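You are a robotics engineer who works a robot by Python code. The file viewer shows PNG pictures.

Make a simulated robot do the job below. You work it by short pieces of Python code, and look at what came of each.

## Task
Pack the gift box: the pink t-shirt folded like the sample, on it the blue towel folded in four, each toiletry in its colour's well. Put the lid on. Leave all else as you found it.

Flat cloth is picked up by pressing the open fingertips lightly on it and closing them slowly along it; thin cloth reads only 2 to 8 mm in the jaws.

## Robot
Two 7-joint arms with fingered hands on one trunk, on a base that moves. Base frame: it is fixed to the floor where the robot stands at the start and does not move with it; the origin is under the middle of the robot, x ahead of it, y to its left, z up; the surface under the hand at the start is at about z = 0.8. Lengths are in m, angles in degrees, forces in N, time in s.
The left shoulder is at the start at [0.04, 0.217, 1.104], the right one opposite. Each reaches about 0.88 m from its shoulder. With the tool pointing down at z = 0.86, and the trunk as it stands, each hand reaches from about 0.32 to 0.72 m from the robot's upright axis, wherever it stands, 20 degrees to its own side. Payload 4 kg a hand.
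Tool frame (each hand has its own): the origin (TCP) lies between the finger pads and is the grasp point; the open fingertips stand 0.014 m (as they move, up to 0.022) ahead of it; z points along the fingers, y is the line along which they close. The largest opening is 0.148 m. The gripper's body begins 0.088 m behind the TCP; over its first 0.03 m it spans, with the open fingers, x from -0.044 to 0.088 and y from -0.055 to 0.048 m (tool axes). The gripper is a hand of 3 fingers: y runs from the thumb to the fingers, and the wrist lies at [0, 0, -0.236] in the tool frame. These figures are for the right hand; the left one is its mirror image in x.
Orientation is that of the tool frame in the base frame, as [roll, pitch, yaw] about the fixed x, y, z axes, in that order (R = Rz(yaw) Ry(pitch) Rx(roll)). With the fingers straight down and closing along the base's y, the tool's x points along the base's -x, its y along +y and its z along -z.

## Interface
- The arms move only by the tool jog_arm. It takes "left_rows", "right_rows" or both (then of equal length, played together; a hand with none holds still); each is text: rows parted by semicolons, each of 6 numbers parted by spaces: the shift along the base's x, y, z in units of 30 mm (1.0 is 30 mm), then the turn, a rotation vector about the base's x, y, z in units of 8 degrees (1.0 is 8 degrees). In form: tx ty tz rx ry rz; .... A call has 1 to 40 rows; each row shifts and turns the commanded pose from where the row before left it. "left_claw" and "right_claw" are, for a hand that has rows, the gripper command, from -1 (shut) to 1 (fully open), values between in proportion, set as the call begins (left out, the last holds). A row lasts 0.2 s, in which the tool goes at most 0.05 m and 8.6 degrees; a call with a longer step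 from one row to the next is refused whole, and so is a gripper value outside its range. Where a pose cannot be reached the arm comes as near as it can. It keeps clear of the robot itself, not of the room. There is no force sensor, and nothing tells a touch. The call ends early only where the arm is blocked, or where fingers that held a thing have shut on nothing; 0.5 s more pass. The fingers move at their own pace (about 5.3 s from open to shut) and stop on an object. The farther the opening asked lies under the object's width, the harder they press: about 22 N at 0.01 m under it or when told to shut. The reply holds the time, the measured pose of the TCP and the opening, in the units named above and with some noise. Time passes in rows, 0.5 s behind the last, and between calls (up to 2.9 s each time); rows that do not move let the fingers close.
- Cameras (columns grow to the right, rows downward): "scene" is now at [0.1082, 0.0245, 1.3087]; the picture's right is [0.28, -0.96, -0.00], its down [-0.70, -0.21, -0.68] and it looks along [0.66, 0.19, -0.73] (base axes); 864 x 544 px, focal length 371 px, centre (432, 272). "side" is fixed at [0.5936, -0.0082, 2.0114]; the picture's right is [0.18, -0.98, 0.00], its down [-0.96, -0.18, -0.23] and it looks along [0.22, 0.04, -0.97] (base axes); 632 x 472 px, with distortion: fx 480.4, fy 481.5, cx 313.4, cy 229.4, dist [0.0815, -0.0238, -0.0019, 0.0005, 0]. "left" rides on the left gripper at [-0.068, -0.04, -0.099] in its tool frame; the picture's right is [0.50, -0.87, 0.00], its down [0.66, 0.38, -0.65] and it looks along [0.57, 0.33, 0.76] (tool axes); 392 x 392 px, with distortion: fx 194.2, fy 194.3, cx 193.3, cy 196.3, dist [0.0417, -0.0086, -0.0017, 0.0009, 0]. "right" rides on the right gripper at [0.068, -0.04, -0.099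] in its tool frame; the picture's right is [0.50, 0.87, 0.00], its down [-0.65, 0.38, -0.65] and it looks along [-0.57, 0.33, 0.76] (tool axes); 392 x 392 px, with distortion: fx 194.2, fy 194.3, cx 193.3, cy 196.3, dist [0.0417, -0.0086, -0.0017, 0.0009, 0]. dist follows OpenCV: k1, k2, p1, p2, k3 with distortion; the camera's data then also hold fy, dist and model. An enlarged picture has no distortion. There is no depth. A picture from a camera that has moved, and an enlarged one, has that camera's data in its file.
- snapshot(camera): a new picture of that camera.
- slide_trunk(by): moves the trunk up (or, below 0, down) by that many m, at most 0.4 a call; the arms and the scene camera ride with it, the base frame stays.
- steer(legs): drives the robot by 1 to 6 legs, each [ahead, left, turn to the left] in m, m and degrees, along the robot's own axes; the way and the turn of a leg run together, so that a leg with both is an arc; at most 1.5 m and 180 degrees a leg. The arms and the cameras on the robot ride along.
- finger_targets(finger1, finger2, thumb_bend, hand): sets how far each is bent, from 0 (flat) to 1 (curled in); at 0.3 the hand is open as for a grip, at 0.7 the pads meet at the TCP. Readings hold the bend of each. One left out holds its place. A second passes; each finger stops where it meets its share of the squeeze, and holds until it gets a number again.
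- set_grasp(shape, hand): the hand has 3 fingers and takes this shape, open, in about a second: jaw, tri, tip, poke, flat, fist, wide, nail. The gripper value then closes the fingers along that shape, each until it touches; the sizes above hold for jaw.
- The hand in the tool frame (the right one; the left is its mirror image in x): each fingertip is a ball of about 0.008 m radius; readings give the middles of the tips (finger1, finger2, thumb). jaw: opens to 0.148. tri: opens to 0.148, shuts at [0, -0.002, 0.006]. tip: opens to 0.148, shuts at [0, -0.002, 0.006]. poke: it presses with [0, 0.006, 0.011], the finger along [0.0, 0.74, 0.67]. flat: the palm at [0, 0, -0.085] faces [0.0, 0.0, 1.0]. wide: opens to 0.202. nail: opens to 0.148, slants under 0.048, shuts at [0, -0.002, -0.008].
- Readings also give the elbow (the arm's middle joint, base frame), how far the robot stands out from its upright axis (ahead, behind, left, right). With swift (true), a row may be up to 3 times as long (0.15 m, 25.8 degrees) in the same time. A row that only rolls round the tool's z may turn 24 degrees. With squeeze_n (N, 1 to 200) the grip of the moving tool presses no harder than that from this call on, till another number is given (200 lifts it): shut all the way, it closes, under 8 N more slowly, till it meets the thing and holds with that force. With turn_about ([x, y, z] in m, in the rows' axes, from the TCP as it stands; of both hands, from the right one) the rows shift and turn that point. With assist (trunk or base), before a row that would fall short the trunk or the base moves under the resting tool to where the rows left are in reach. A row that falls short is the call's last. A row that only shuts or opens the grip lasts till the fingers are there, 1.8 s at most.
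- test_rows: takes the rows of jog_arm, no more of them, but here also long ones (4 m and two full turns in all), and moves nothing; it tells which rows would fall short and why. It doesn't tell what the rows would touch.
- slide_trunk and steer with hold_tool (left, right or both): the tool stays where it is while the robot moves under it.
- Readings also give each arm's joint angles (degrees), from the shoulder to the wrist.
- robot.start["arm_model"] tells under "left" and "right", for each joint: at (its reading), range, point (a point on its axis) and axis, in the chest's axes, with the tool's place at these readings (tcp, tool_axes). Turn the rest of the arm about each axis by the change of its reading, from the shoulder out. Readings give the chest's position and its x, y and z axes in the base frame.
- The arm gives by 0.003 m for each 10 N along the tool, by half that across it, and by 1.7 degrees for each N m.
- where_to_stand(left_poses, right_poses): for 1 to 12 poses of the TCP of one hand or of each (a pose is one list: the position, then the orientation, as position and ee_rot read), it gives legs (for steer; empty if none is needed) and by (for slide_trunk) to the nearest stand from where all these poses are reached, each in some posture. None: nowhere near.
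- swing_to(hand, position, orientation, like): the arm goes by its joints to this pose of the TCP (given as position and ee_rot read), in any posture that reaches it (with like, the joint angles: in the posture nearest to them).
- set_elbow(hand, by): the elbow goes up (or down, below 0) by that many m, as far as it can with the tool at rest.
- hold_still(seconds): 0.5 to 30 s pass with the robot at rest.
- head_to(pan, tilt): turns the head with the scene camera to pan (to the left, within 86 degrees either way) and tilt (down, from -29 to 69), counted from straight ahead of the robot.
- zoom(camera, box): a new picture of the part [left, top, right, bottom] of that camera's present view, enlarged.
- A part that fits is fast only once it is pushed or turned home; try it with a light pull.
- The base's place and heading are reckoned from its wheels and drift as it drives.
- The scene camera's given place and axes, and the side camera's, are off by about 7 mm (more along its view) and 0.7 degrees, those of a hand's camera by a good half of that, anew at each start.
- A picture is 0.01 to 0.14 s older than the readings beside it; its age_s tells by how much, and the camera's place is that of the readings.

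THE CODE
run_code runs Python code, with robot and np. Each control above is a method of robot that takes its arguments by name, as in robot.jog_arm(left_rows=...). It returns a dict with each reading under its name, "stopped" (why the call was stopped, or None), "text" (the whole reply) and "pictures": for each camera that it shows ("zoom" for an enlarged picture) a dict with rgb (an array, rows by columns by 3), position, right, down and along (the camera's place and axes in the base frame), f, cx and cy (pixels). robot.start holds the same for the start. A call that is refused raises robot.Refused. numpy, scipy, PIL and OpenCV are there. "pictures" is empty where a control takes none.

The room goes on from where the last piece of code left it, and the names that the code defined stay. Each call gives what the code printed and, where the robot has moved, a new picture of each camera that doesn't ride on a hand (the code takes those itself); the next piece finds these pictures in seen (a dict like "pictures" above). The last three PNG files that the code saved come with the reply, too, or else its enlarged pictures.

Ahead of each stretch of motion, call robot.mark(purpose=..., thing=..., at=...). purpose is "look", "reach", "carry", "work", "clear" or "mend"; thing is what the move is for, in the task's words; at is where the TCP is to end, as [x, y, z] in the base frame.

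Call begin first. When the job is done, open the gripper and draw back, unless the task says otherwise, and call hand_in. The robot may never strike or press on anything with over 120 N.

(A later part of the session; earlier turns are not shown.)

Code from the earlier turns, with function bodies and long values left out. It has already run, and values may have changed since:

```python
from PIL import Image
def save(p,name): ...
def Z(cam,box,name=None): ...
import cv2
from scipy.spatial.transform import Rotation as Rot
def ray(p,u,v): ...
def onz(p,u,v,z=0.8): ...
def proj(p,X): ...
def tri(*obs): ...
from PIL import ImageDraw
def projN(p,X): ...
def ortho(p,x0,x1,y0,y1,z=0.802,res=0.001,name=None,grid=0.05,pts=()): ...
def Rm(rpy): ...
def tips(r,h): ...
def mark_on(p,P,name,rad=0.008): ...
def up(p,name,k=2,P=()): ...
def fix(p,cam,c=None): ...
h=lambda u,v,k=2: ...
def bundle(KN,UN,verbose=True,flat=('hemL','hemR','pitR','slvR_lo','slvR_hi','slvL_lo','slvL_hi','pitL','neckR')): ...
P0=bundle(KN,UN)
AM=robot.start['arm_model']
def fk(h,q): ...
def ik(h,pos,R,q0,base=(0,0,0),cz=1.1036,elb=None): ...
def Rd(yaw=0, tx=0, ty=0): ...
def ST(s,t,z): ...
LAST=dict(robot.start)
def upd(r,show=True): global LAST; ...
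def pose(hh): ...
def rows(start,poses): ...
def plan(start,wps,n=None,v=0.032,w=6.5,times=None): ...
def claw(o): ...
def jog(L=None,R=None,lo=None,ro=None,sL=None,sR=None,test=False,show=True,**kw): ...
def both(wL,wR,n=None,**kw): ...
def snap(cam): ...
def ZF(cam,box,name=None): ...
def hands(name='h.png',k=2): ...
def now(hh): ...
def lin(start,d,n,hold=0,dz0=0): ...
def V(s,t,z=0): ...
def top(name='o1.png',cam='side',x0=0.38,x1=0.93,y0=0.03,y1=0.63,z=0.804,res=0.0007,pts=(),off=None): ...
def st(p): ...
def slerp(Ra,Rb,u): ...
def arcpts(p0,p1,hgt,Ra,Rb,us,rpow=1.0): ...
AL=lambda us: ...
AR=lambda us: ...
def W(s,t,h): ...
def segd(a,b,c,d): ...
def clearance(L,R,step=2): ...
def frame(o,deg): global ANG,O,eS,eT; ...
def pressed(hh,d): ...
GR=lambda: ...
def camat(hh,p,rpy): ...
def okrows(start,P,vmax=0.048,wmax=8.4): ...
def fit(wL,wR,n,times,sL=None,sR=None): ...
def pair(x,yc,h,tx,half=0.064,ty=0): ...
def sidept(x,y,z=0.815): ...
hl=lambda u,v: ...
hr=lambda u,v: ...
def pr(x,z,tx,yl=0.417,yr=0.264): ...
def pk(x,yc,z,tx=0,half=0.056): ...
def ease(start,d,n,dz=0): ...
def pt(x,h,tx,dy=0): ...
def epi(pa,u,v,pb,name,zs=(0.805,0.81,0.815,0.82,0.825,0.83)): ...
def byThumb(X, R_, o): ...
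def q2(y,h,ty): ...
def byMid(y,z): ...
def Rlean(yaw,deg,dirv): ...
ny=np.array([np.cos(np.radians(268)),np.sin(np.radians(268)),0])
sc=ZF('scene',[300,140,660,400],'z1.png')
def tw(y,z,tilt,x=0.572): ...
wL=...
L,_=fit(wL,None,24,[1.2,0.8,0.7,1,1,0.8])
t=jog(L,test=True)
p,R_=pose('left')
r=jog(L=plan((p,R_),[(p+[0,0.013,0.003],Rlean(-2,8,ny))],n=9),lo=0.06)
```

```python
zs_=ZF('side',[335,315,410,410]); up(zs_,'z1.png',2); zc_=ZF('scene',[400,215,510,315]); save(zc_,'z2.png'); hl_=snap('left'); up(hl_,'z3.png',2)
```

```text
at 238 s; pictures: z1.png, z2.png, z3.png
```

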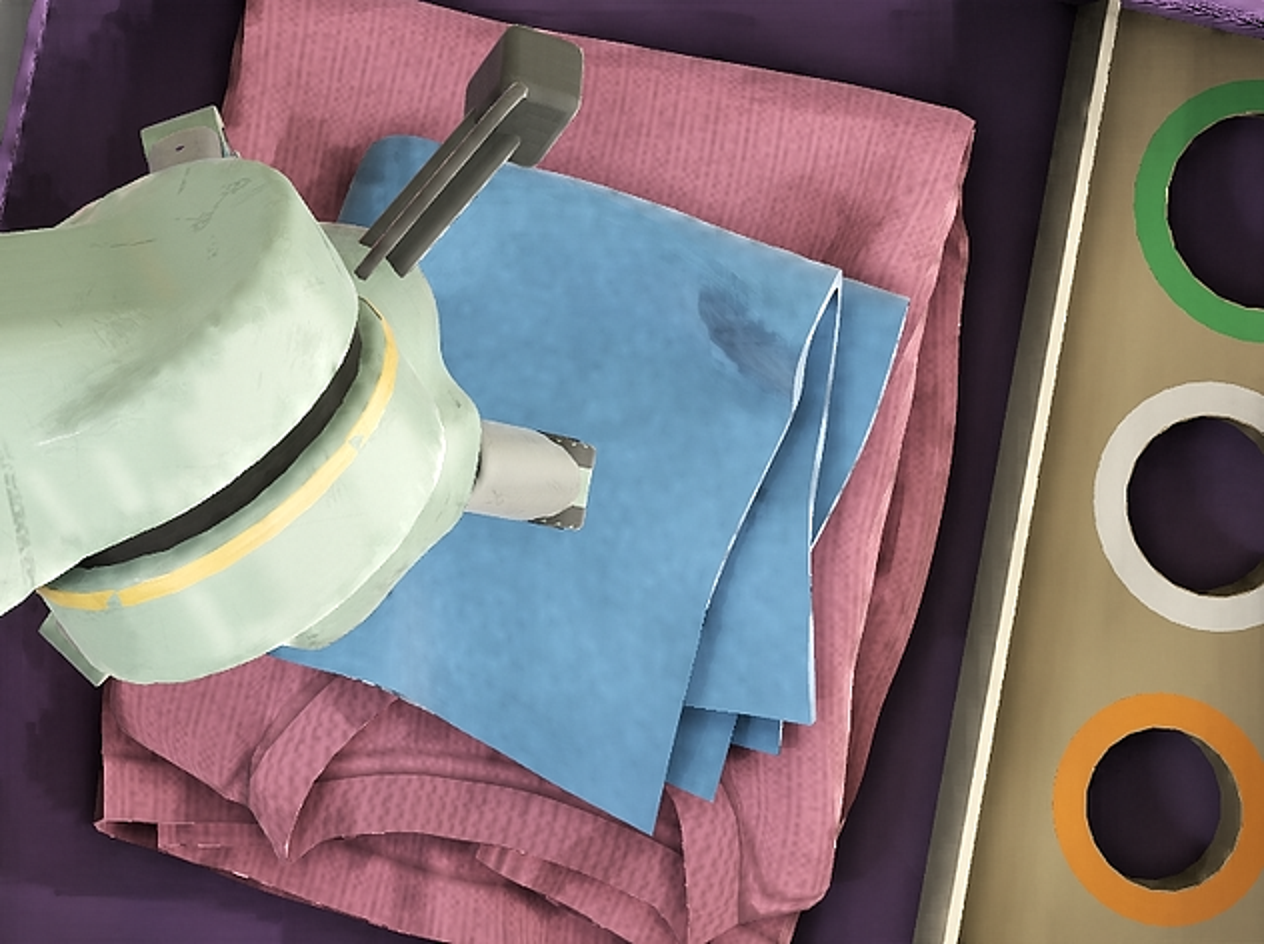

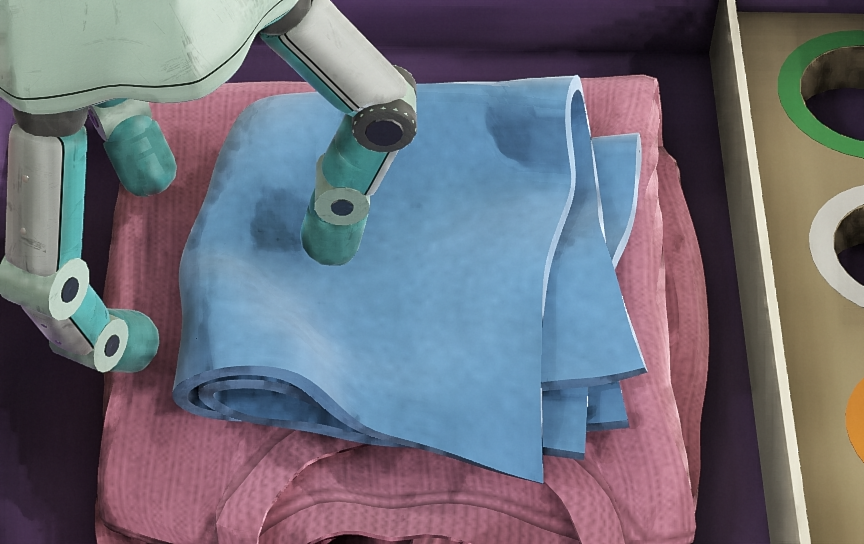

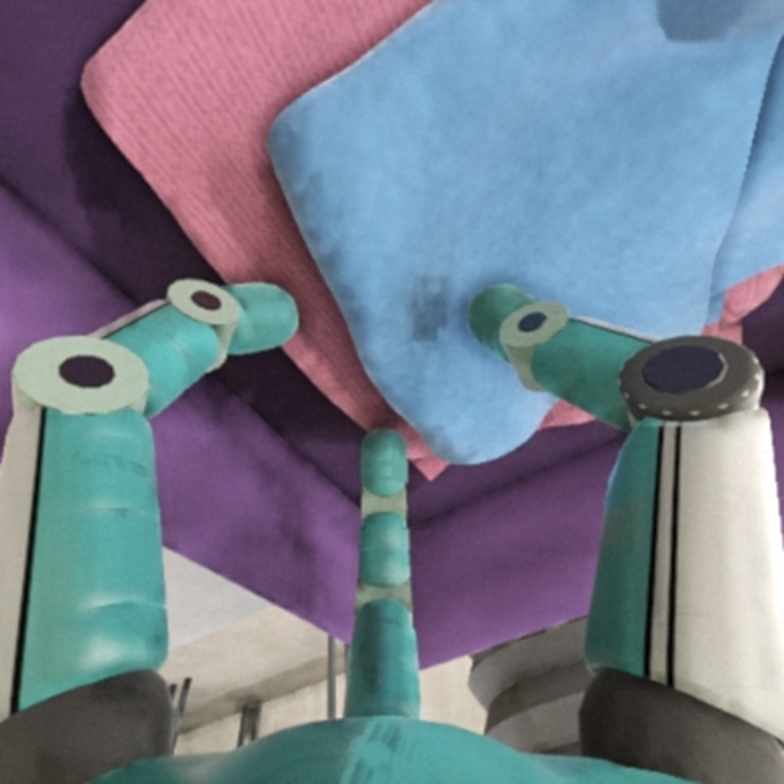

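```python
def shifted(p,d): q=dict(p); q['position']=np.array(p['position'])+np.array(d); return q
zs2=shifted(zs_,[0.005,0.006,0])
for n,a_,b_ in [('top',(653,834),(543,483)),('3rd',(814,723),(647,371)),('2nd',(713,800),(585,453)),('1st',(779,753),(627,423)),('farR34',(840,270),(578,77)),('farR12',(908,298),(640,134)),('shirtFR',(975,122),(657,77))]:
    print(n,tri((zs2,*h(*a_)),(zc_,*b_)))
for z in (0.84,0.85,0.86): print(z,onz(zc_,262,368,z),onz(zc_,180,405,z))
```

```text
top (array([ 0.4932, -0.1695,  0.8368]), [0.0003, 0.0003])
3rd (array([ 0.5245, -0.2012,  0.847 ]), [0.0002, 0.0002])
2nd (array([ 0.503 , -0.1822,  0.8372]), [0.0002, 0.0002])
1st (array([ 0.5157, -0.1961,  0.8339]), [0.0004, 0.0004])
farR34 (array([ 0.6257, -0.1897,  0.8664]), [0.0006, 0.0006])
farR12 (array([ 0.6226, -0.2107,  0.8435]), [0.0, 0.0])
shirtFR (array([ 0.6667, -0.224 ,  0.8257]), [0.0003, 0.0003])
0.84 [ 0.5333 -0.09    0.84  ] [ 0.5203 -0.0663  0.84  ]
0.85 [ 0.5256 -0.0903  0.85  ] [ 0.5129 -0.0671  0.85  ]
0.86 [ 0.5179 -0.0906  0.86  ] [ 0.5054 -0.0679  0.86  ]
at 238 s; pictures: none, as the robot has not moved
```

```python
o=0.06; Rt=Rlean(-2,-24,ny)
wL=[(pose('left')[0]+[-0.005,-0.005,0.03],Rlean(-2,-2,ny)),byThumb([0.513,-0.146,0.872],Rt,o),byThumb([0.512,-0.148,0.8435],Rt,o)]
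L,_=fit(wL,None,12,[0.9,1.3,0.9]); L2=plan(L[-1],[byThumb([0.528,-0.166,0.845],Rt,o)],n=6)
L3=plan(L2[-1],[byThumb([0.529,-0.166,0.885],Rt,o),(np.array([0.53,-0.02,0.97]),Rd(-2))],n=11,times=[0.7,1.3])
clearance(L+L2+L3,[pose('right')]*len(L+L2+L3),3); t=jog(L+L2+L3,test=True); print(okrows(pose('left'),L+L2+L3))
if 'every row' in t['text']:
    robot.mark(purpose='work',thing='folded blue towel, even the top corner',at=L2[-1][0].round(3).tolist())
    r=jog(L+L2,show=False); a=ZF('scene',[400,215,510,315],'z0.png')
    robot.mark(purpose='clear',thing='folded blue towel',at=[0.53,-0.02,0.97])
    r=jog(L3); a=ZF('scene',[380,205,530,345],'z1.png'); top(x1=0.75,y0=-0.4,y1=0.06,res=0.0006,z=0.84);
```

```text
clear [0.253, 0.204, 0.11, 0.079, 0.077, 0.067, 0.062, 0.062, 0.127, 0.245, 0.258] [ 112.   24. -101.  103. -102.  101.  -47.] [ 128.   54. -124.  110. -100.   97.   -9.]
every row is in reach
left fingertips at the last pose, as now bent (base frame): [[0.564, -0.001, 0.965], [0.498, 0.001, 0.964], [0.529, -0.057, 0.964]]
True
t 244.8 stopped None base [0.0686, -0.1001, -0.1] chest [0.0769, -0.0985, 1.1021]
  left [0.5305, -0.0198, 0.9706] [-179.8, 0.4, 178.0] open 0.0607 bend [0.54, 0.53, 0.54] q [112.3, 25.1, -100.9, 104.7, -102.4, 100.7, -46.2]
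  right [0.512, -0.4075, 0.9643] [180.0, 0.2, -62.1] open 0.0747 bend [0.5, 0.5, 0.5] q [128.4, 54.1, -124.1, 111.3, -100.0, 97.2, -8.7]
at 245 s; pictures: scene, side, z0.png, z1.png, o1.png
```

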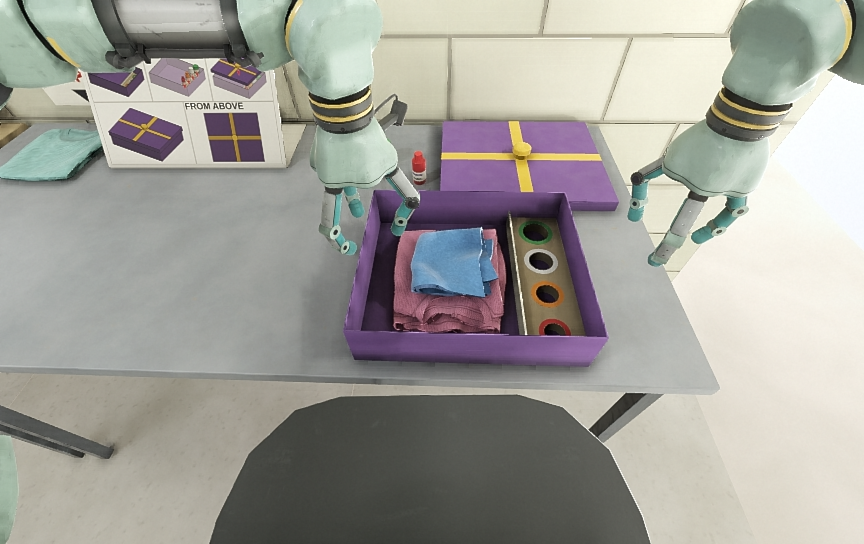

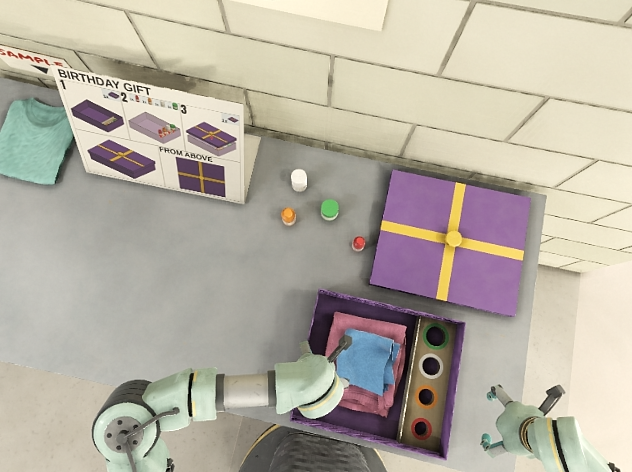

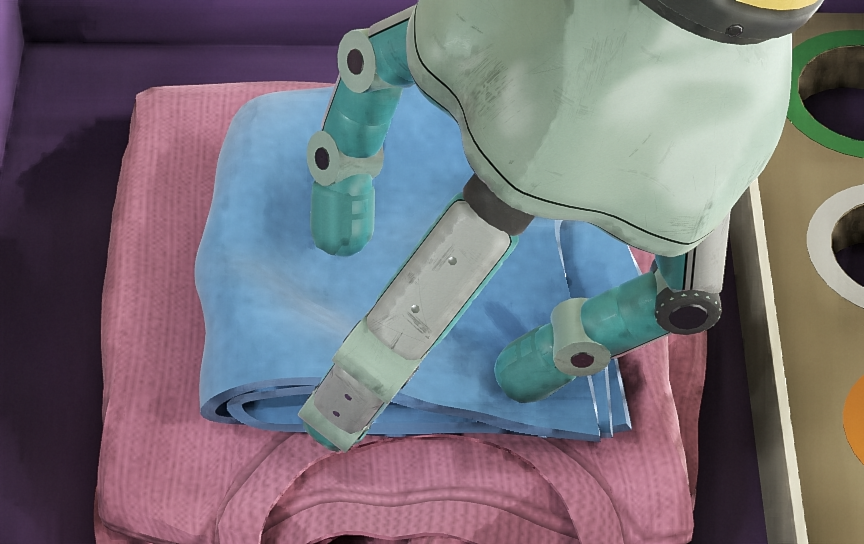

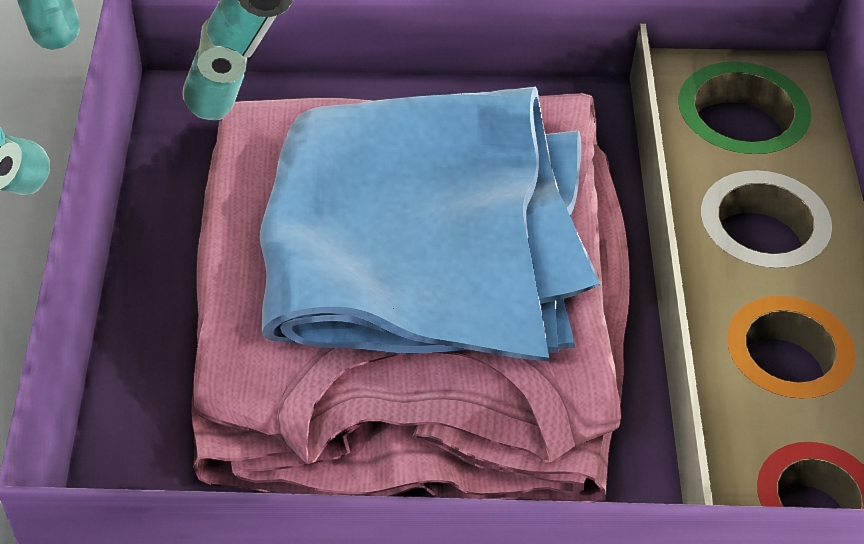

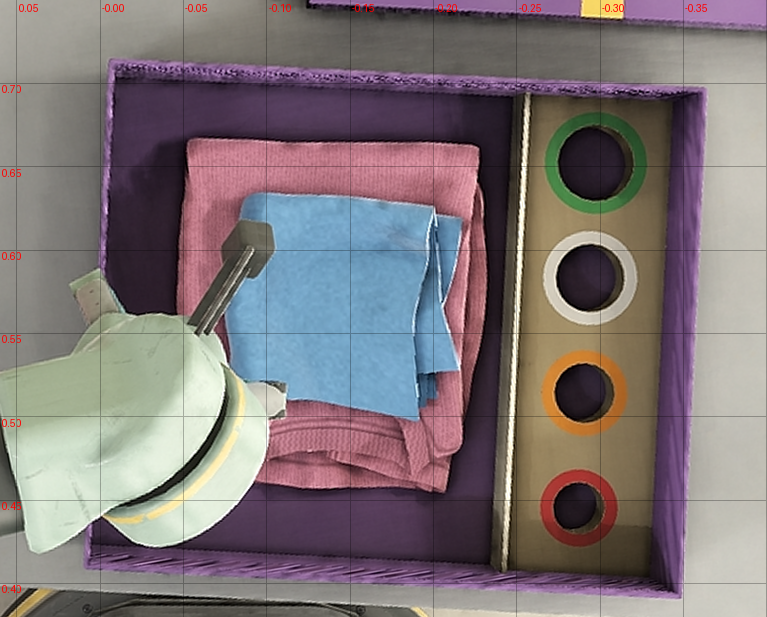

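```python
print(list(LAST.keys()))
s=snap('side'); c=snap('scene')
up(s,'side.png',2); up(c,'scene.png',1)
```

```text
['stopped', 'text', 'time_s', 'left_position', 'left_ee_rot', 'left_opening', 'left_shape', 'left_bend', 'left_fingertips', 'left_joint angles', 'left_elbow', 'right_position', 'right_ee_rot', 'right_opening', 'right_shape', 'right_bend', 'right_fingertips', 'right_joint angles', 'right_elbow', 'trunk travel left (down, up)', 'robot x, y, heading', 'stands out', 'chest position', 'chest axes', 'head pan, tilt', 'pictures', 'arm_model', "left joints allow a turn about the tool's z of", "right joints allow a turn about the tool's z of", 'stopped in leg 1']
at 245 s; pictures: side.png, scene.png
```

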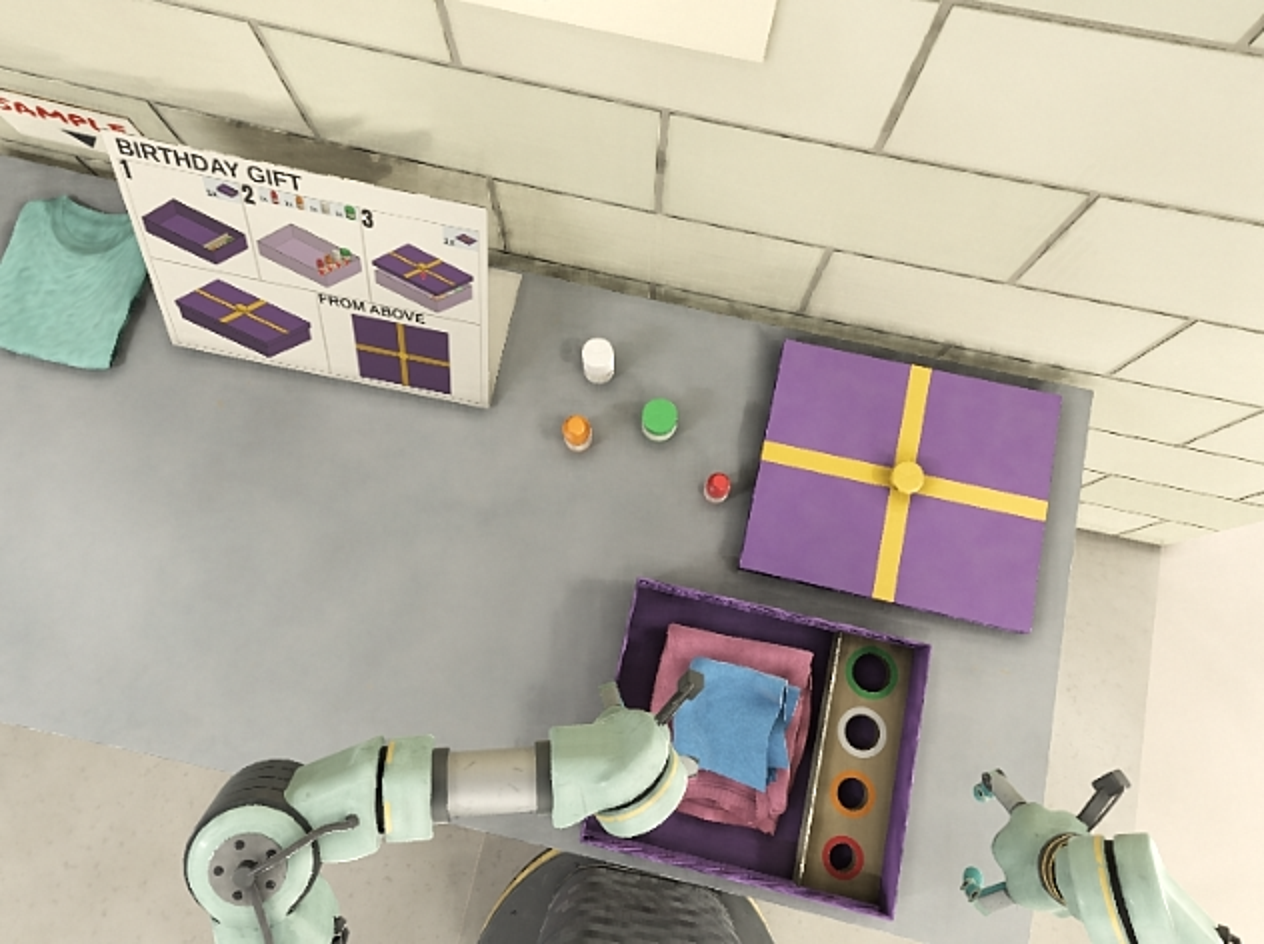

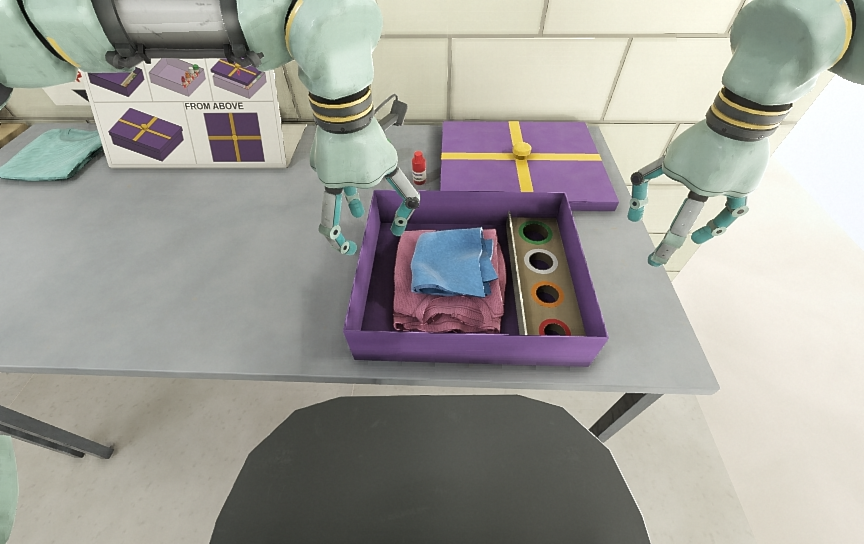

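```python
print(LAST['text'][:2500])
b=ZF('side',[270,160,385,262],'b.png')
k=ZF('scene',[390,135,450,195],'k.png')
l=ZF('scene',[490,125,560,175],'l.png')
print(b['rgb'].shape,k['rgb'].shape)
```

```text
time_s: 244.8
left_position: [0.5305, -0.0198, 0.9706]
left_ee_rot: [-179.8, 0.4, 178.0]
left_opening: 0.0607
left_shape: jaw
left_bend: [0.54, 0.53, 0.54]
left_fingertips: [[-0.033, 0.0197, 0.0064], [0.0333, 0.0196, 0.0057], [0.0, -0.0376, 0.0061]]
left_joint angles: [112.3, 25.1, -100.9, 104.7, -102.4, 100.7, -46.2]
left_elbow: [0.433, 0.246, 1.228]
right_position: [0.512, -0.4075, 0.9643]
right_ee_rot: [180.0, 0.2, -62.1]
right_opening: 0.0747
right_shape: jaw
right_bend: [0.5, 0.5, 0.5]
right_fingertips: [[0.039, 0.0223, 0.0061], [-0.0398, 0.023, 0.0057], [-0.0005, -0.0455, 0.0062]]
right_joint angles: [128.4, 54.1, -124.1, 111.3, -100.0, 97.2, -8.7]
right_elbow: [0.304, -0.596, 1.2351]
left joints allow a turn about the tool's z of: [120.0, -250.0]
trunk travel left (down, up): [-0.272, 0.233]
robot x, y, heading: [0.0686, -0.1001, -0.1]
stands out: [0.55, 0.28, 0.41, 0.58]
chest position: [0.0769, -0.0985, 1.1021]
chest axes: [[1.0, -0.0041, -0.0044], [0.0041, 1.0, 0.0011], [0.0044, -0.0011, 1.0]]
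head pan, tilt: [0.1, 50.0]
(472, 632, 3) (544, 864, 3)
at 245 s; pictures: b.png, k.png, l.png
```

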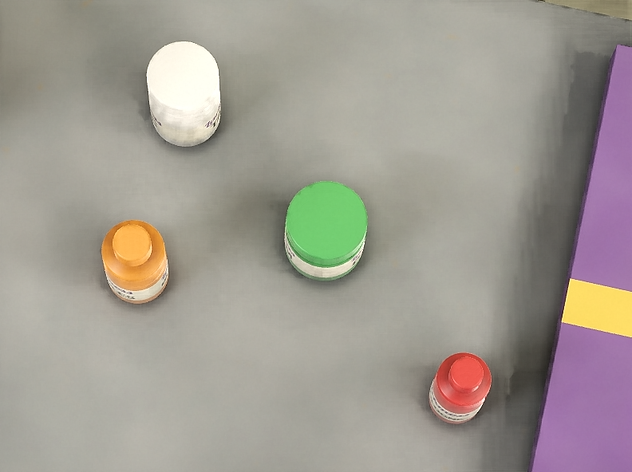

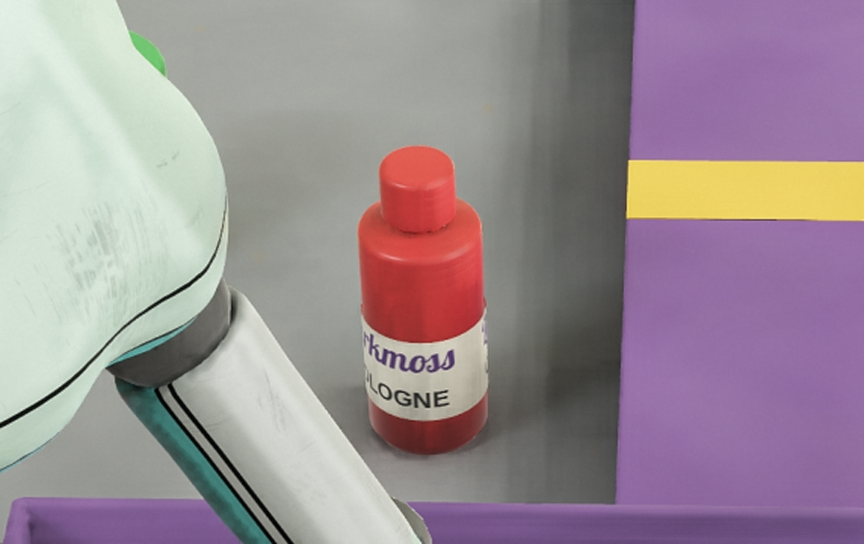

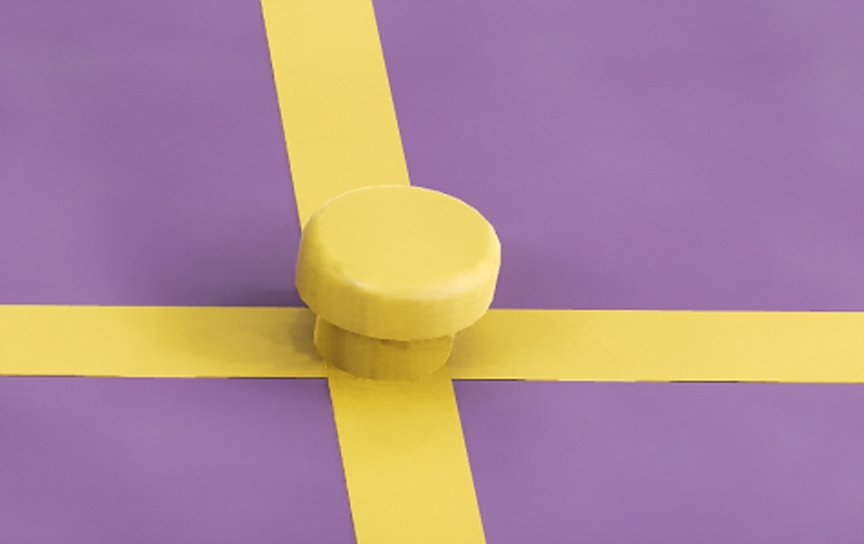

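```python
def dia(p,a,c,z): 
    A=onz(p,*a,z);B=onz(p,*c,z); return ((A+B)/2).round(4), round(float(np.linalg.norm(A-B)),4)
print('white',dia(b,(146.5,77),(219.5,77),0.868))
print('green',dia(b,(286,222),(367.5,222),0.851))
print('green body',dia(b,(284.5,236),(366.5,236),0.83))
print('orange body',dia(b,(102,253),(166,253),0.853)); print('orange cap',dia(b,(112.5,243),(151.5,243),0.871))
print('red body',dia(b,(435.5,380),(491.5,380),0.853)); print('red cap',dia(b,(449.5,371),(483.5,371),0.871))
# scene: red bottle heights
def zat(p,u,v,x):
    o,d=ray(p,u,v); return (o+d*(x-o[0])/d[0]).round(4)
x=0.848
for n,(u,v) in dict(captop=(417,167),shoulder=(421,232),bottom=(428,420),L=(359,235),R=(483,235)).items(): print(n,zat(k,u,v,x))
x=0.899
for n,(u,v) in dict(top=(399,236),L=(297,262),R=(501,262),headbottom=(397,286),stemL=(314,340),stemR=(454,340),stembottom=(384,342)).items(): print(n,zat(l,u,v,x))
q=top('o1.png','side',0.70,1.10,-0.53,-0.10,z=0.8265,res=0.0004)
```

```text
white (array([0.9778, 0.0909, 0.868 ]), 0.0394)
green (array([0.9161, 0.0012, 0.851 ]), 0.044)
green body (array([0.914 , 0.0007, 0.83  ]), 0.045)
orange body (array([0.8804, 0.1002, 0.853 ]), 0.0343)
orange cap (array([0.8812, 0.1006, 0.871 ]), 0.0206)
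red body (array([ 0.8425, -0.0846,  0.853 ]), 0.0297)
red cap (array([ 0.8436, -0.0842,  0.871 ]), 0.0178)
captop [ 0.848  -0.0788  0.871 ]
shoulder [ 0.848  -0.079   0.8538]
bottom [ 0.848  -0.0786  0.8008]
L [ 0.848  -0.0646  0.8533]
R [ 0.848  -0.0934  0.8527]
top [ 0.899  -0.3053  0.8502]
L [ 0.899  -0.2856  0.8447]
R [ 0.899  -0.3272  0.8439]
headbottom [ 0.899  -0.3069  0.8388]
stemL [ 0.899  -0.2919  0.8265]
stemR [ 0.899  -0.321   0.8259]
stembottom [ 0.899  -0.3065  0.8257]
at 245 s; pictures: o1.png
```

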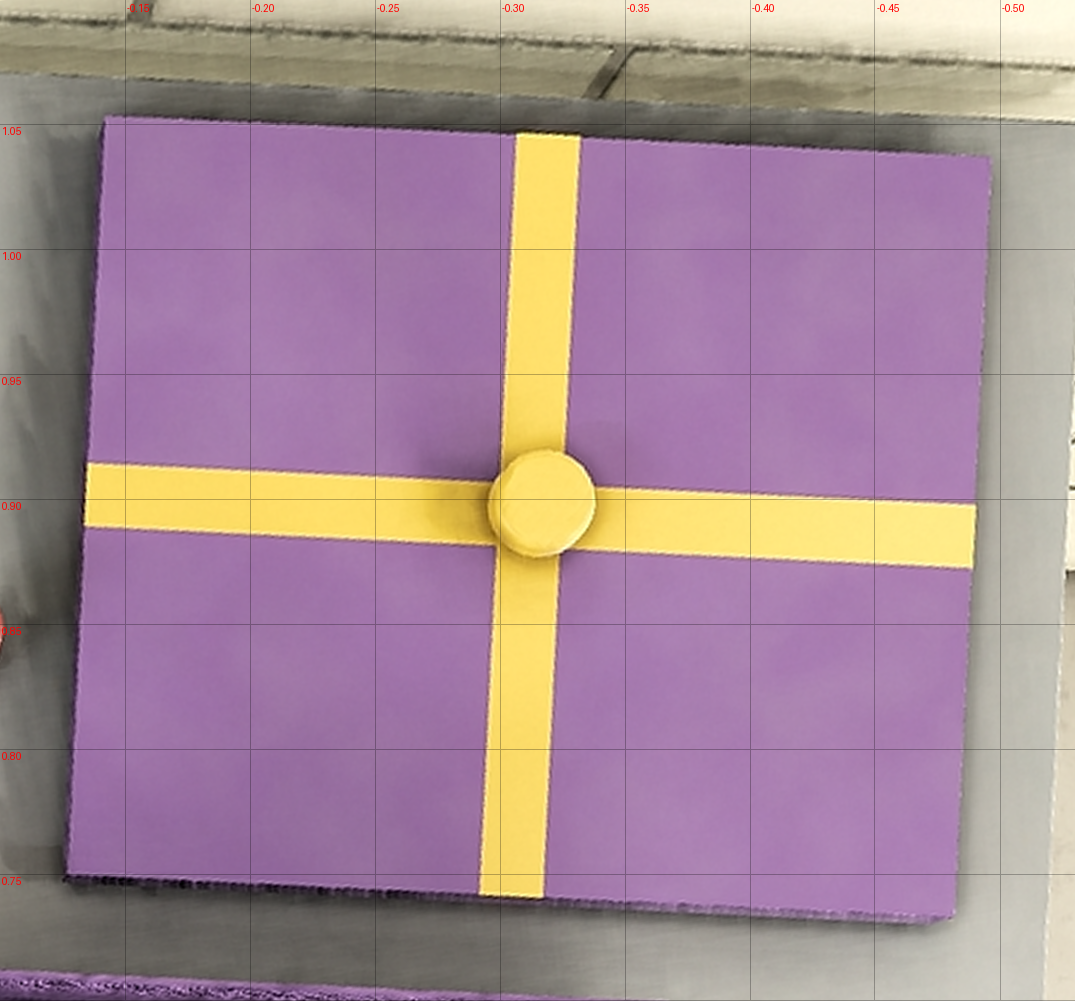

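```python
f=ZF('scene',[290,140,450,265],'f.png')
P,R_=pose('left')
# rectify on the thumb plane (tool y-z)
res=0.0002; ys=np.arange(0.03,-0.10,-res); zs=np.arange(-0.12,0.03,res)
X=P+ys[None,:,None]*R_[:,1]+zs[:,None,None]*R_[:,2]
u,v=projN(f,X); im=cv2.remap(np.ascontiguousarray(f['rgb']).astype(np.uint8),u.astype(np.float32),v.astype(np.float32),cv2.INTER_CUBIC)
I=Image.fromarray(im); d=ImageDraw.Draw(I)
for y in np.arange(-0.09,0.03,0.01):
    c=(0.03-y)/res; d.line([(c,0),(c,I.size[1])],fill=(0,0,0)); d.text((c+2,2),'%.2f'%y,fill=(255,0,0))
for z in np.arange(-0.11,0.03,0.01):
    r=(z+0.12)/res; d.line([(0,r),(I.size[0],r)],fill=(0,0,0)); d.text((2,r),'%.2f'%z,fill=(255,0,0))
I.save('g.png')
w=ZF('scene',[495,185,615,345],'w.png')
```

```text
at 245 s; pictures: f.png, g.png, w.png
```

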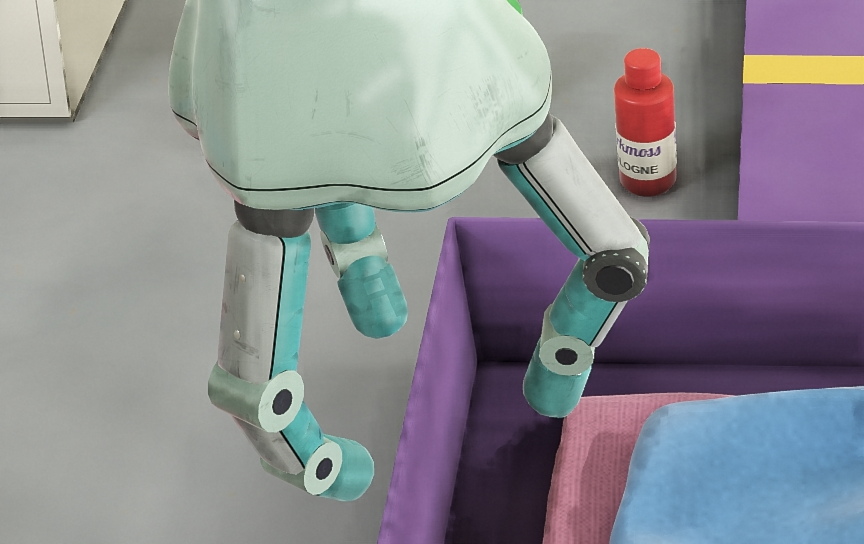

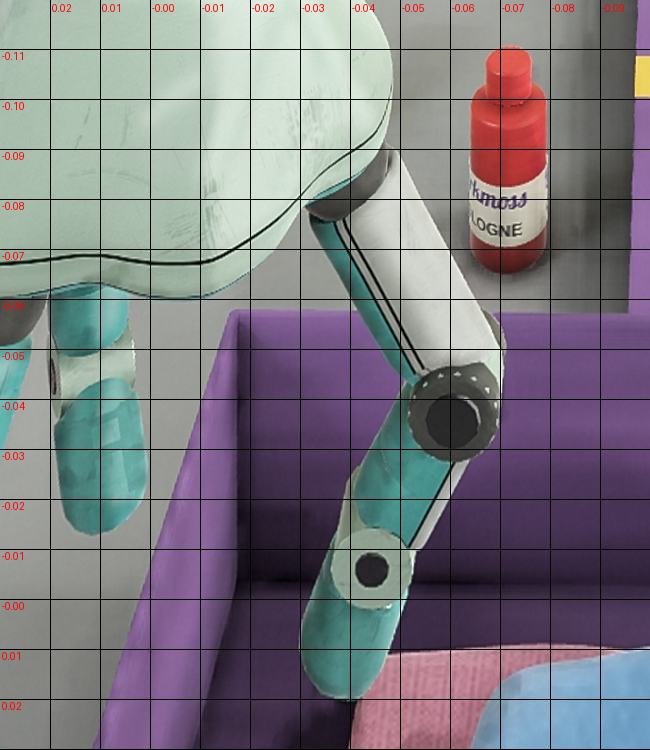

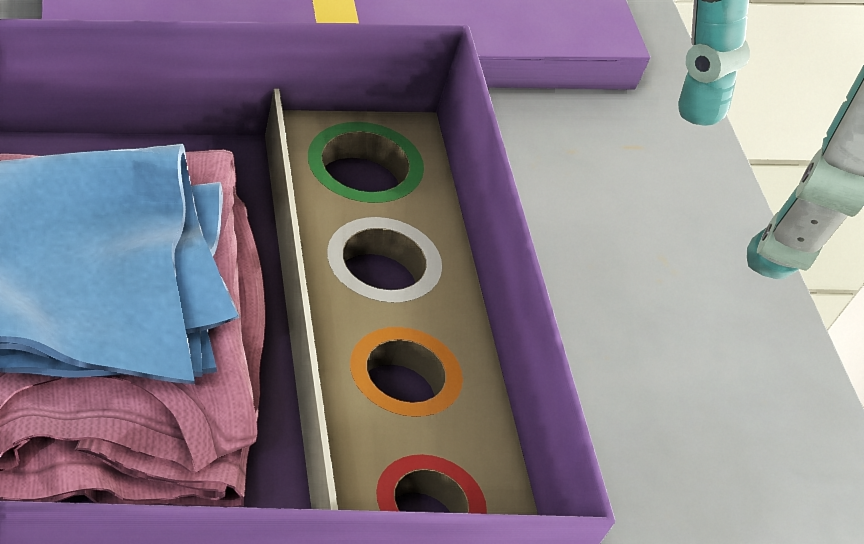

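```python
ws=ZF('side',[385,305,480,470],'ws.png')
a=ortho(ws,0.385,0.72,-0.37,-0.23,z=0.8248,res=0.0003,name='o1.png',grid=0.01)
a=ortho(w,0.39,0.725,-0.364,-0.224,z=0.8248,res=0.0003,name='o2.png',grid=0.01)
a=ortho(ws,0.385,0.72,-0.37,-0.23,z=0.885,res=0.0003,name='o3.png',grid=0.01)
Image.fromarray(np.hstack([np.array(Image.open(n))[:1116,:466] for n in('o1.png','o2.png','o3.png')])).save('o1.png')
import os; os.remove('o2.png'); os.remove('o3.png'); os.remove('ws.png')
```

```text
at 245 s; pictures: o1.png
```

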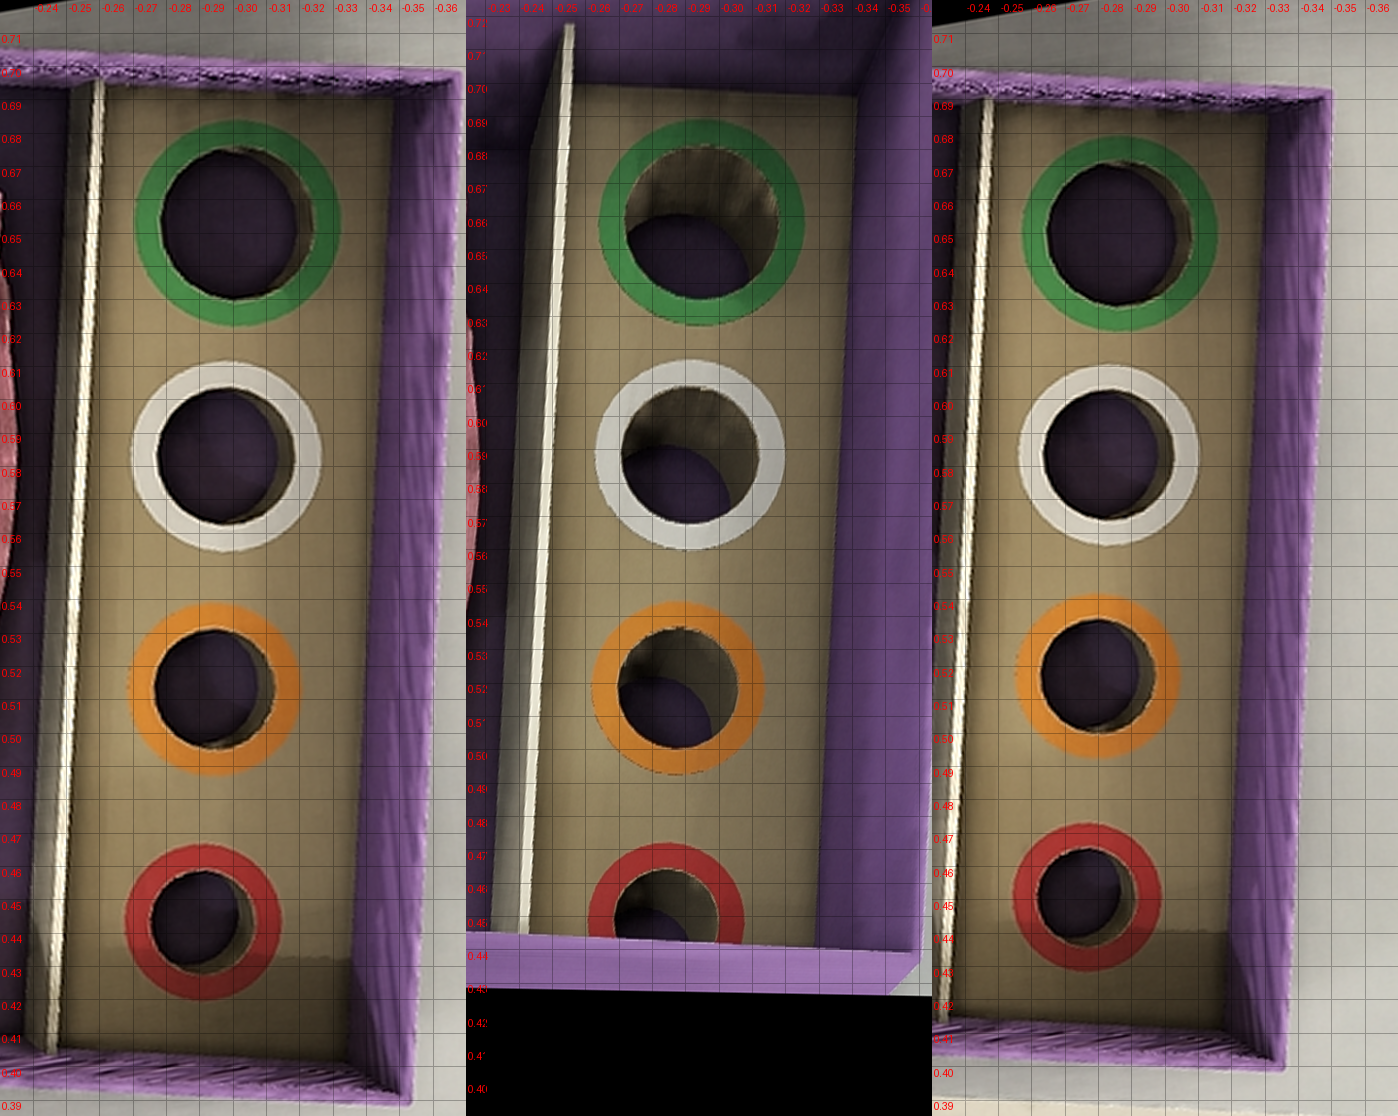

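```python
print(LAST['stopped in leg 1'])
print({k:(np.round(v,4).tolist() if hasattr(v,'__len__') else v) for k,v in P0.items()})
def rpy(R): return Rot.from_matrix(R).as_euler('xyz',degrees=True).round(1).tolist()
poses=[[0.983,0.097,0.865]+rpy(Rd(60)),[0.922,0.007,0.85]+rpy(Rd(60)),[0.658,-0.295,0.85]+rpy(Rd(60)),[0.448,-0.285,0.865]+rpy(Rd(76))]
r=robot.where_to_stand(left_poses=poses); print(r['text'])
r=robot.where_to_stand(left_poses=poses+[[0.899,-0.305,0.83]+rpy(Rd(0))]); print(r['text'])
print(AM['left']['range'],AM['left']['point'],AM['left']['axis'],AM['left']['at'])
t=ZF('side',[220,400,420,472],'t.png')
```

```text
the robot was blocked (the scanner: something stands in the base's way); the commanded pose is now the measured one
{'hemL': [0.4472, 0.5072, 0.803], 'hemR': [0.4323, 0.1783, 0.8027], 'pitR': [0.6922, 0.1634, 0.8024], 'slvR_lo': [0.6768, 0.1289, 0.8033], 'slvR_hi': [0.7639, 0.0676, 0.8026], 'slvL_lo': [0.6957, 0.5357, 0.8031], 'slvL_hi': [0.7876, 0.5866, 0.803], 'pitL': [0.7082, 0.498, 0.8025], 'neckR': [0.8862, 0.2669, 0.8028], 'wG': [0.6529, -0.3012, 0.8248], 'wW': [0.583, -0.2979, 0.8248], 'wO': [0.5134, -0.2943, 0.8248], 'wR': [0.4434, -0.2912, 0.8248], 'div': [0.6943, -0.2559, 0.8418], 'bW': [0.978, 0.0913, 0.8708], 'bO': [0.8815, 0.1011, 0.8717], 'bG': [0.9171, 0.0015, 0.8527], 'bR': [0.8429, -0.0843, 0.8715], 'lidFL': [1.0533, -0.1425, 0.8262], 'rib1': [0.9144, -0.1353, 0.8266], 'rib2': [0.8897, -0.1344, 0.8263], 'boxFL': [0.7076, -0.0065, 0.8855], 'boxNL': [0.4097, 0.0077, 0.8934], 'boxNR': [0.3998, -0.3347, 0.8845], 'knob': [0.894, -0.3115, 0.8491]}
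legs: [[0.15, 0.15, 0.0], [0.0, 0.0, -90.0]]
by: -0.1
legs: [[0.15, 0.15, 0.0], [0.0, 0.0, -90.0]]
by: -0.1
[[-66.0, 170.0], [-23.0, 147.0], [-147.0, 147.0], [2.0, 144.0], [-164.0, 164.0], [-164.0, 164.0], [-172.0, 172.0]] [[0.0349, 0.1463, 0.001], [0.0349, 0.2164, 0.001], [0.1158, 0.2883, 0.0179], [0.3242, 0.4333, 0.0603], [0.4034, 0.3848, 0.0733], [0.524, 0.2404, 0.091], [0.5245, 0.2404, 0.036]] [[0.0, -1.0, -0.0001], [-0.2045, -0.0001, 0.9789], [-0.7388, -0.656, -0.1545], [0.1794, 0.0294, -0.9833], [-0.6381, 0.7643, -0.0936], [0.1605, 0.8499, 0.502], [-0.0089, -0.0004, 1.0]] [101.54, 41.0, -92.23, 90.89, -120.52, 116.82, -79.0]
at 245 s; pictures: scene, side, t.png
```

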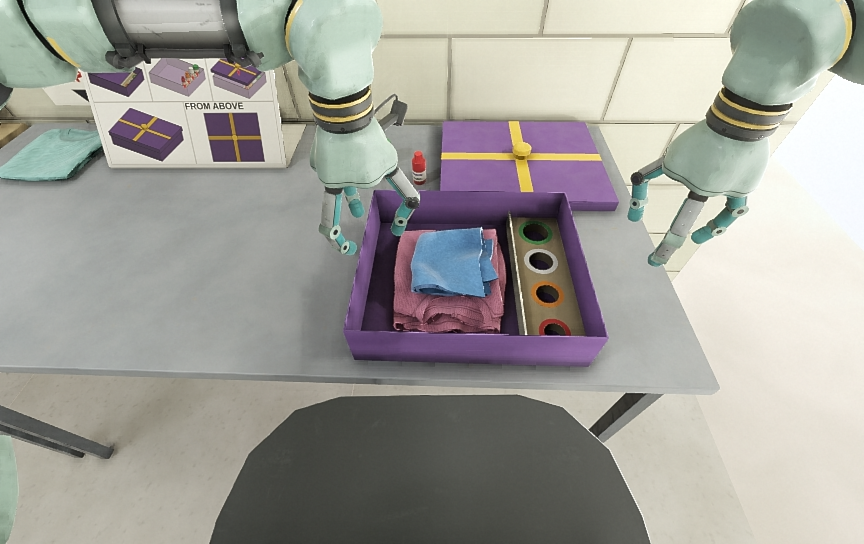

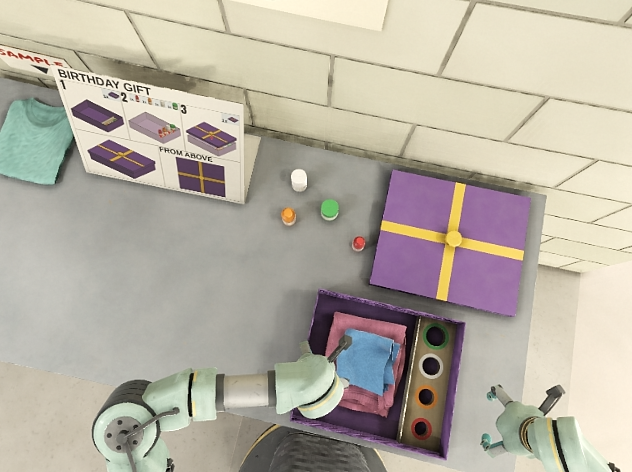

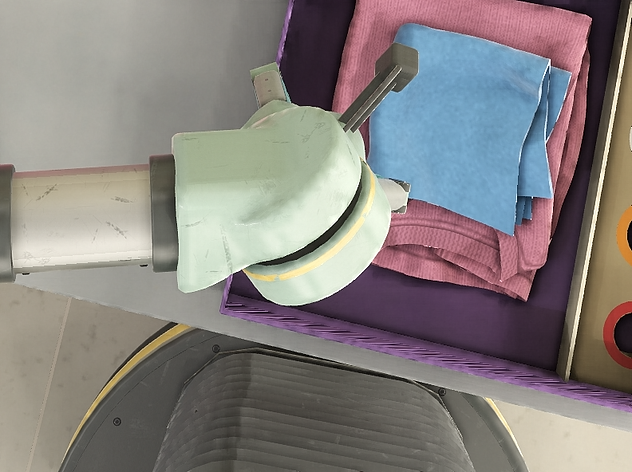

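```python
robot.mark(purpose='look',thing='free room for turning the base',at=[0.512,-0.4075,0.9643])
r=upd(robot.head_to(pan=-86,tilt=50))
for hd,bx,by in((-60,0.08,0.05),(-70,0.08,0.08),(-80,0.08,0.1)):
    q=np.array(LAST['left_joint angles'],float); print(hd)
    for n,p,R_ in (('hov',(0.72,0.02,0.97),Rd(60)),('G',(0.922,0.007,0.85),Rd(100,8,0)),('W',(0.983,0.097,0.865),Rd(100,14,0)),('O',(0.886,0.107,0.865),Rd(100)),('R',(0.848,-0.078,0.865),Rd(100)),('wG',(0.658,-0.295,0.85),Rd(158,5,-6)),('wO',(0.518,-0.288,0.865),Rd(57)),('wR',(0.448,-0.285,0.865),Rd(76))):
        q,e,a,pts=ik('left',p,R_,q,(bx,by,hd),1.102); print(' ',n,q.round(0),round(e,4),round(a,1),'elbow',pts[3].round(2),'d',np.linalg.norm(pts[5]-pts[1]).round(3))
```

```text
t 246.8 stopped None base [0.0686, -0.1001, -0.1] chest [0.0768, -0.0984, 1.1021]
  left [0.5304, -0.0198, 0.9705] [-179.9, 0.3, 178.0] open 0.0607 bend [0.54, 0.53, 0.54] q [112.3, 25.0, -101.0, 104.6, -102.4, 100.8, -46.2]
  right [0.5119, -0.4072, 0.9644] [180.0, 0.2, -62.1] open 0.0747 bend [0.5, 0.5, 0.5] q [128.4, 54.1, -124.1, 111.3, -100.0, 97.2, -8.7]
-60
  hov [ 118.   87. -100.  102. -137.  137.   -7.] 0.0 0.0 elbow [0.62 0.27 1.12] d 0.457
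  G [  88.   70.  -91.   48. -123.   97.   19.] 0.0 0.0 elbow [0.65 0.15 1.1 ] d 0.613
  W [  88.   69.  -90.   27. -120.   90.    2.] 0.0 0.0 elbow [0.65 0.15 1.1 ] d 0.639
  O [  91.   82.  -92.   55. -124.  109.    8.] 0.0 0.0 elbow [0.64 0.23 1.1 ] d 0.599
  R [  89.   65.  -90.   57. -125.  109.   27.] 0.0 0.0 elbow [0.65 0.12 1.1 ] d 0.596
  wG [  75.   45.  -68.   82. -145.  115.  124.] 0.0 0.0 elbow [0.63 0.01 1.04] d 0.527
  wO [  86.   40.  -85.   98. -130.  114.   47.] 0.0 0.0 elbow [ 0.62 -0.03  1.09] d 0.472
  wR [  83.   35.  -80.  106. -135.  120.   76.] 0.0 0.0 elbow [ 0.6  -0.06  1.07] d 0.439
-70
  hov [ 104.   98.  -82.  105. -145.  146.  -11.] 0.0 0.0 elbow [0.63 0.26 1.1 ] d 0.446
  G [  81.   82.  -83.   53. -125.   98.   22.] 0.0 0.0 elbow [0.66 0.17 1.09] d 0.603
  W [  81.   84.  -82.   37. -123.   91.    7.] 0.0 0.0 elbow [0.66 0.18 1.1 ] d 0.629
  O [  79.   95.  -82.   60. -122.  107.   11.] 0.0 0.0 elbow [0.64 0.24 1.11] d 0.589
  R [  83.   77.  -81.   62. -129.  112.   28.] 0.0 0.0 elbow [0.66 0.13 1.09] d 0.584
  wG [  70.   55.  -61.   86. -148.  118.  124.] 0.0 0.0 elbow [0.64 0.01 1.04] d 0.516
  wO [  82.   50.  -80.  101. -133.  118.   47.] 0.0 0.0 elbow [ 0.63 -0.03  1.08] d 0.461
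  wR [  79.   44.  -75.  109. -138.  124.   76.] 0.0 0.0 elbow [ 0.61 -0.06  1.06] d 0.429
-80
  hov [  90.  112.  -71.  106. -139.  140.   -9.] 0.0 0.0 elbow [0.63 0.27 1.11] d 0.439
  G [  87.   95.  -93.   56. -121.   96.   23.] 0.0 0.0 elbow [0.66 0.17 1.1 ] d 0.597
  W [  88.   97.  -92.   40. -119.   89.    7.] 0.0 0.0 elbow [0.66 0.18 1.1 ] d 0.626
  O [  83.  107.  -88.   61. -119.  105.   11.] 0.0 0.0 elbow [0.64 0.24 1.11] d 0.586
  R [  85.   90.  -86.   65. -125.  109.   30.] 0.0 0.0 elbow [0.66 0.13 1.1 ] d 0.576
  wG [  73.   70.  -71.   90. -136.  108.  133.] 0.0 0.0 elbow [0.65 0.01 1.07] d 0.5
  wO [  86.   63.  -85.  105. -128.  112.   53.] 0.0 0.0 elbow [ 0.64 -0.04  1.09] d 0.444
  wR [  83.   57.  -81.  113. -131.  116.   83.] 0.0 0.0 elbow [ 0.62 -0.07  1.08] d 0.411
at 247 s; pictures: scene, side
```

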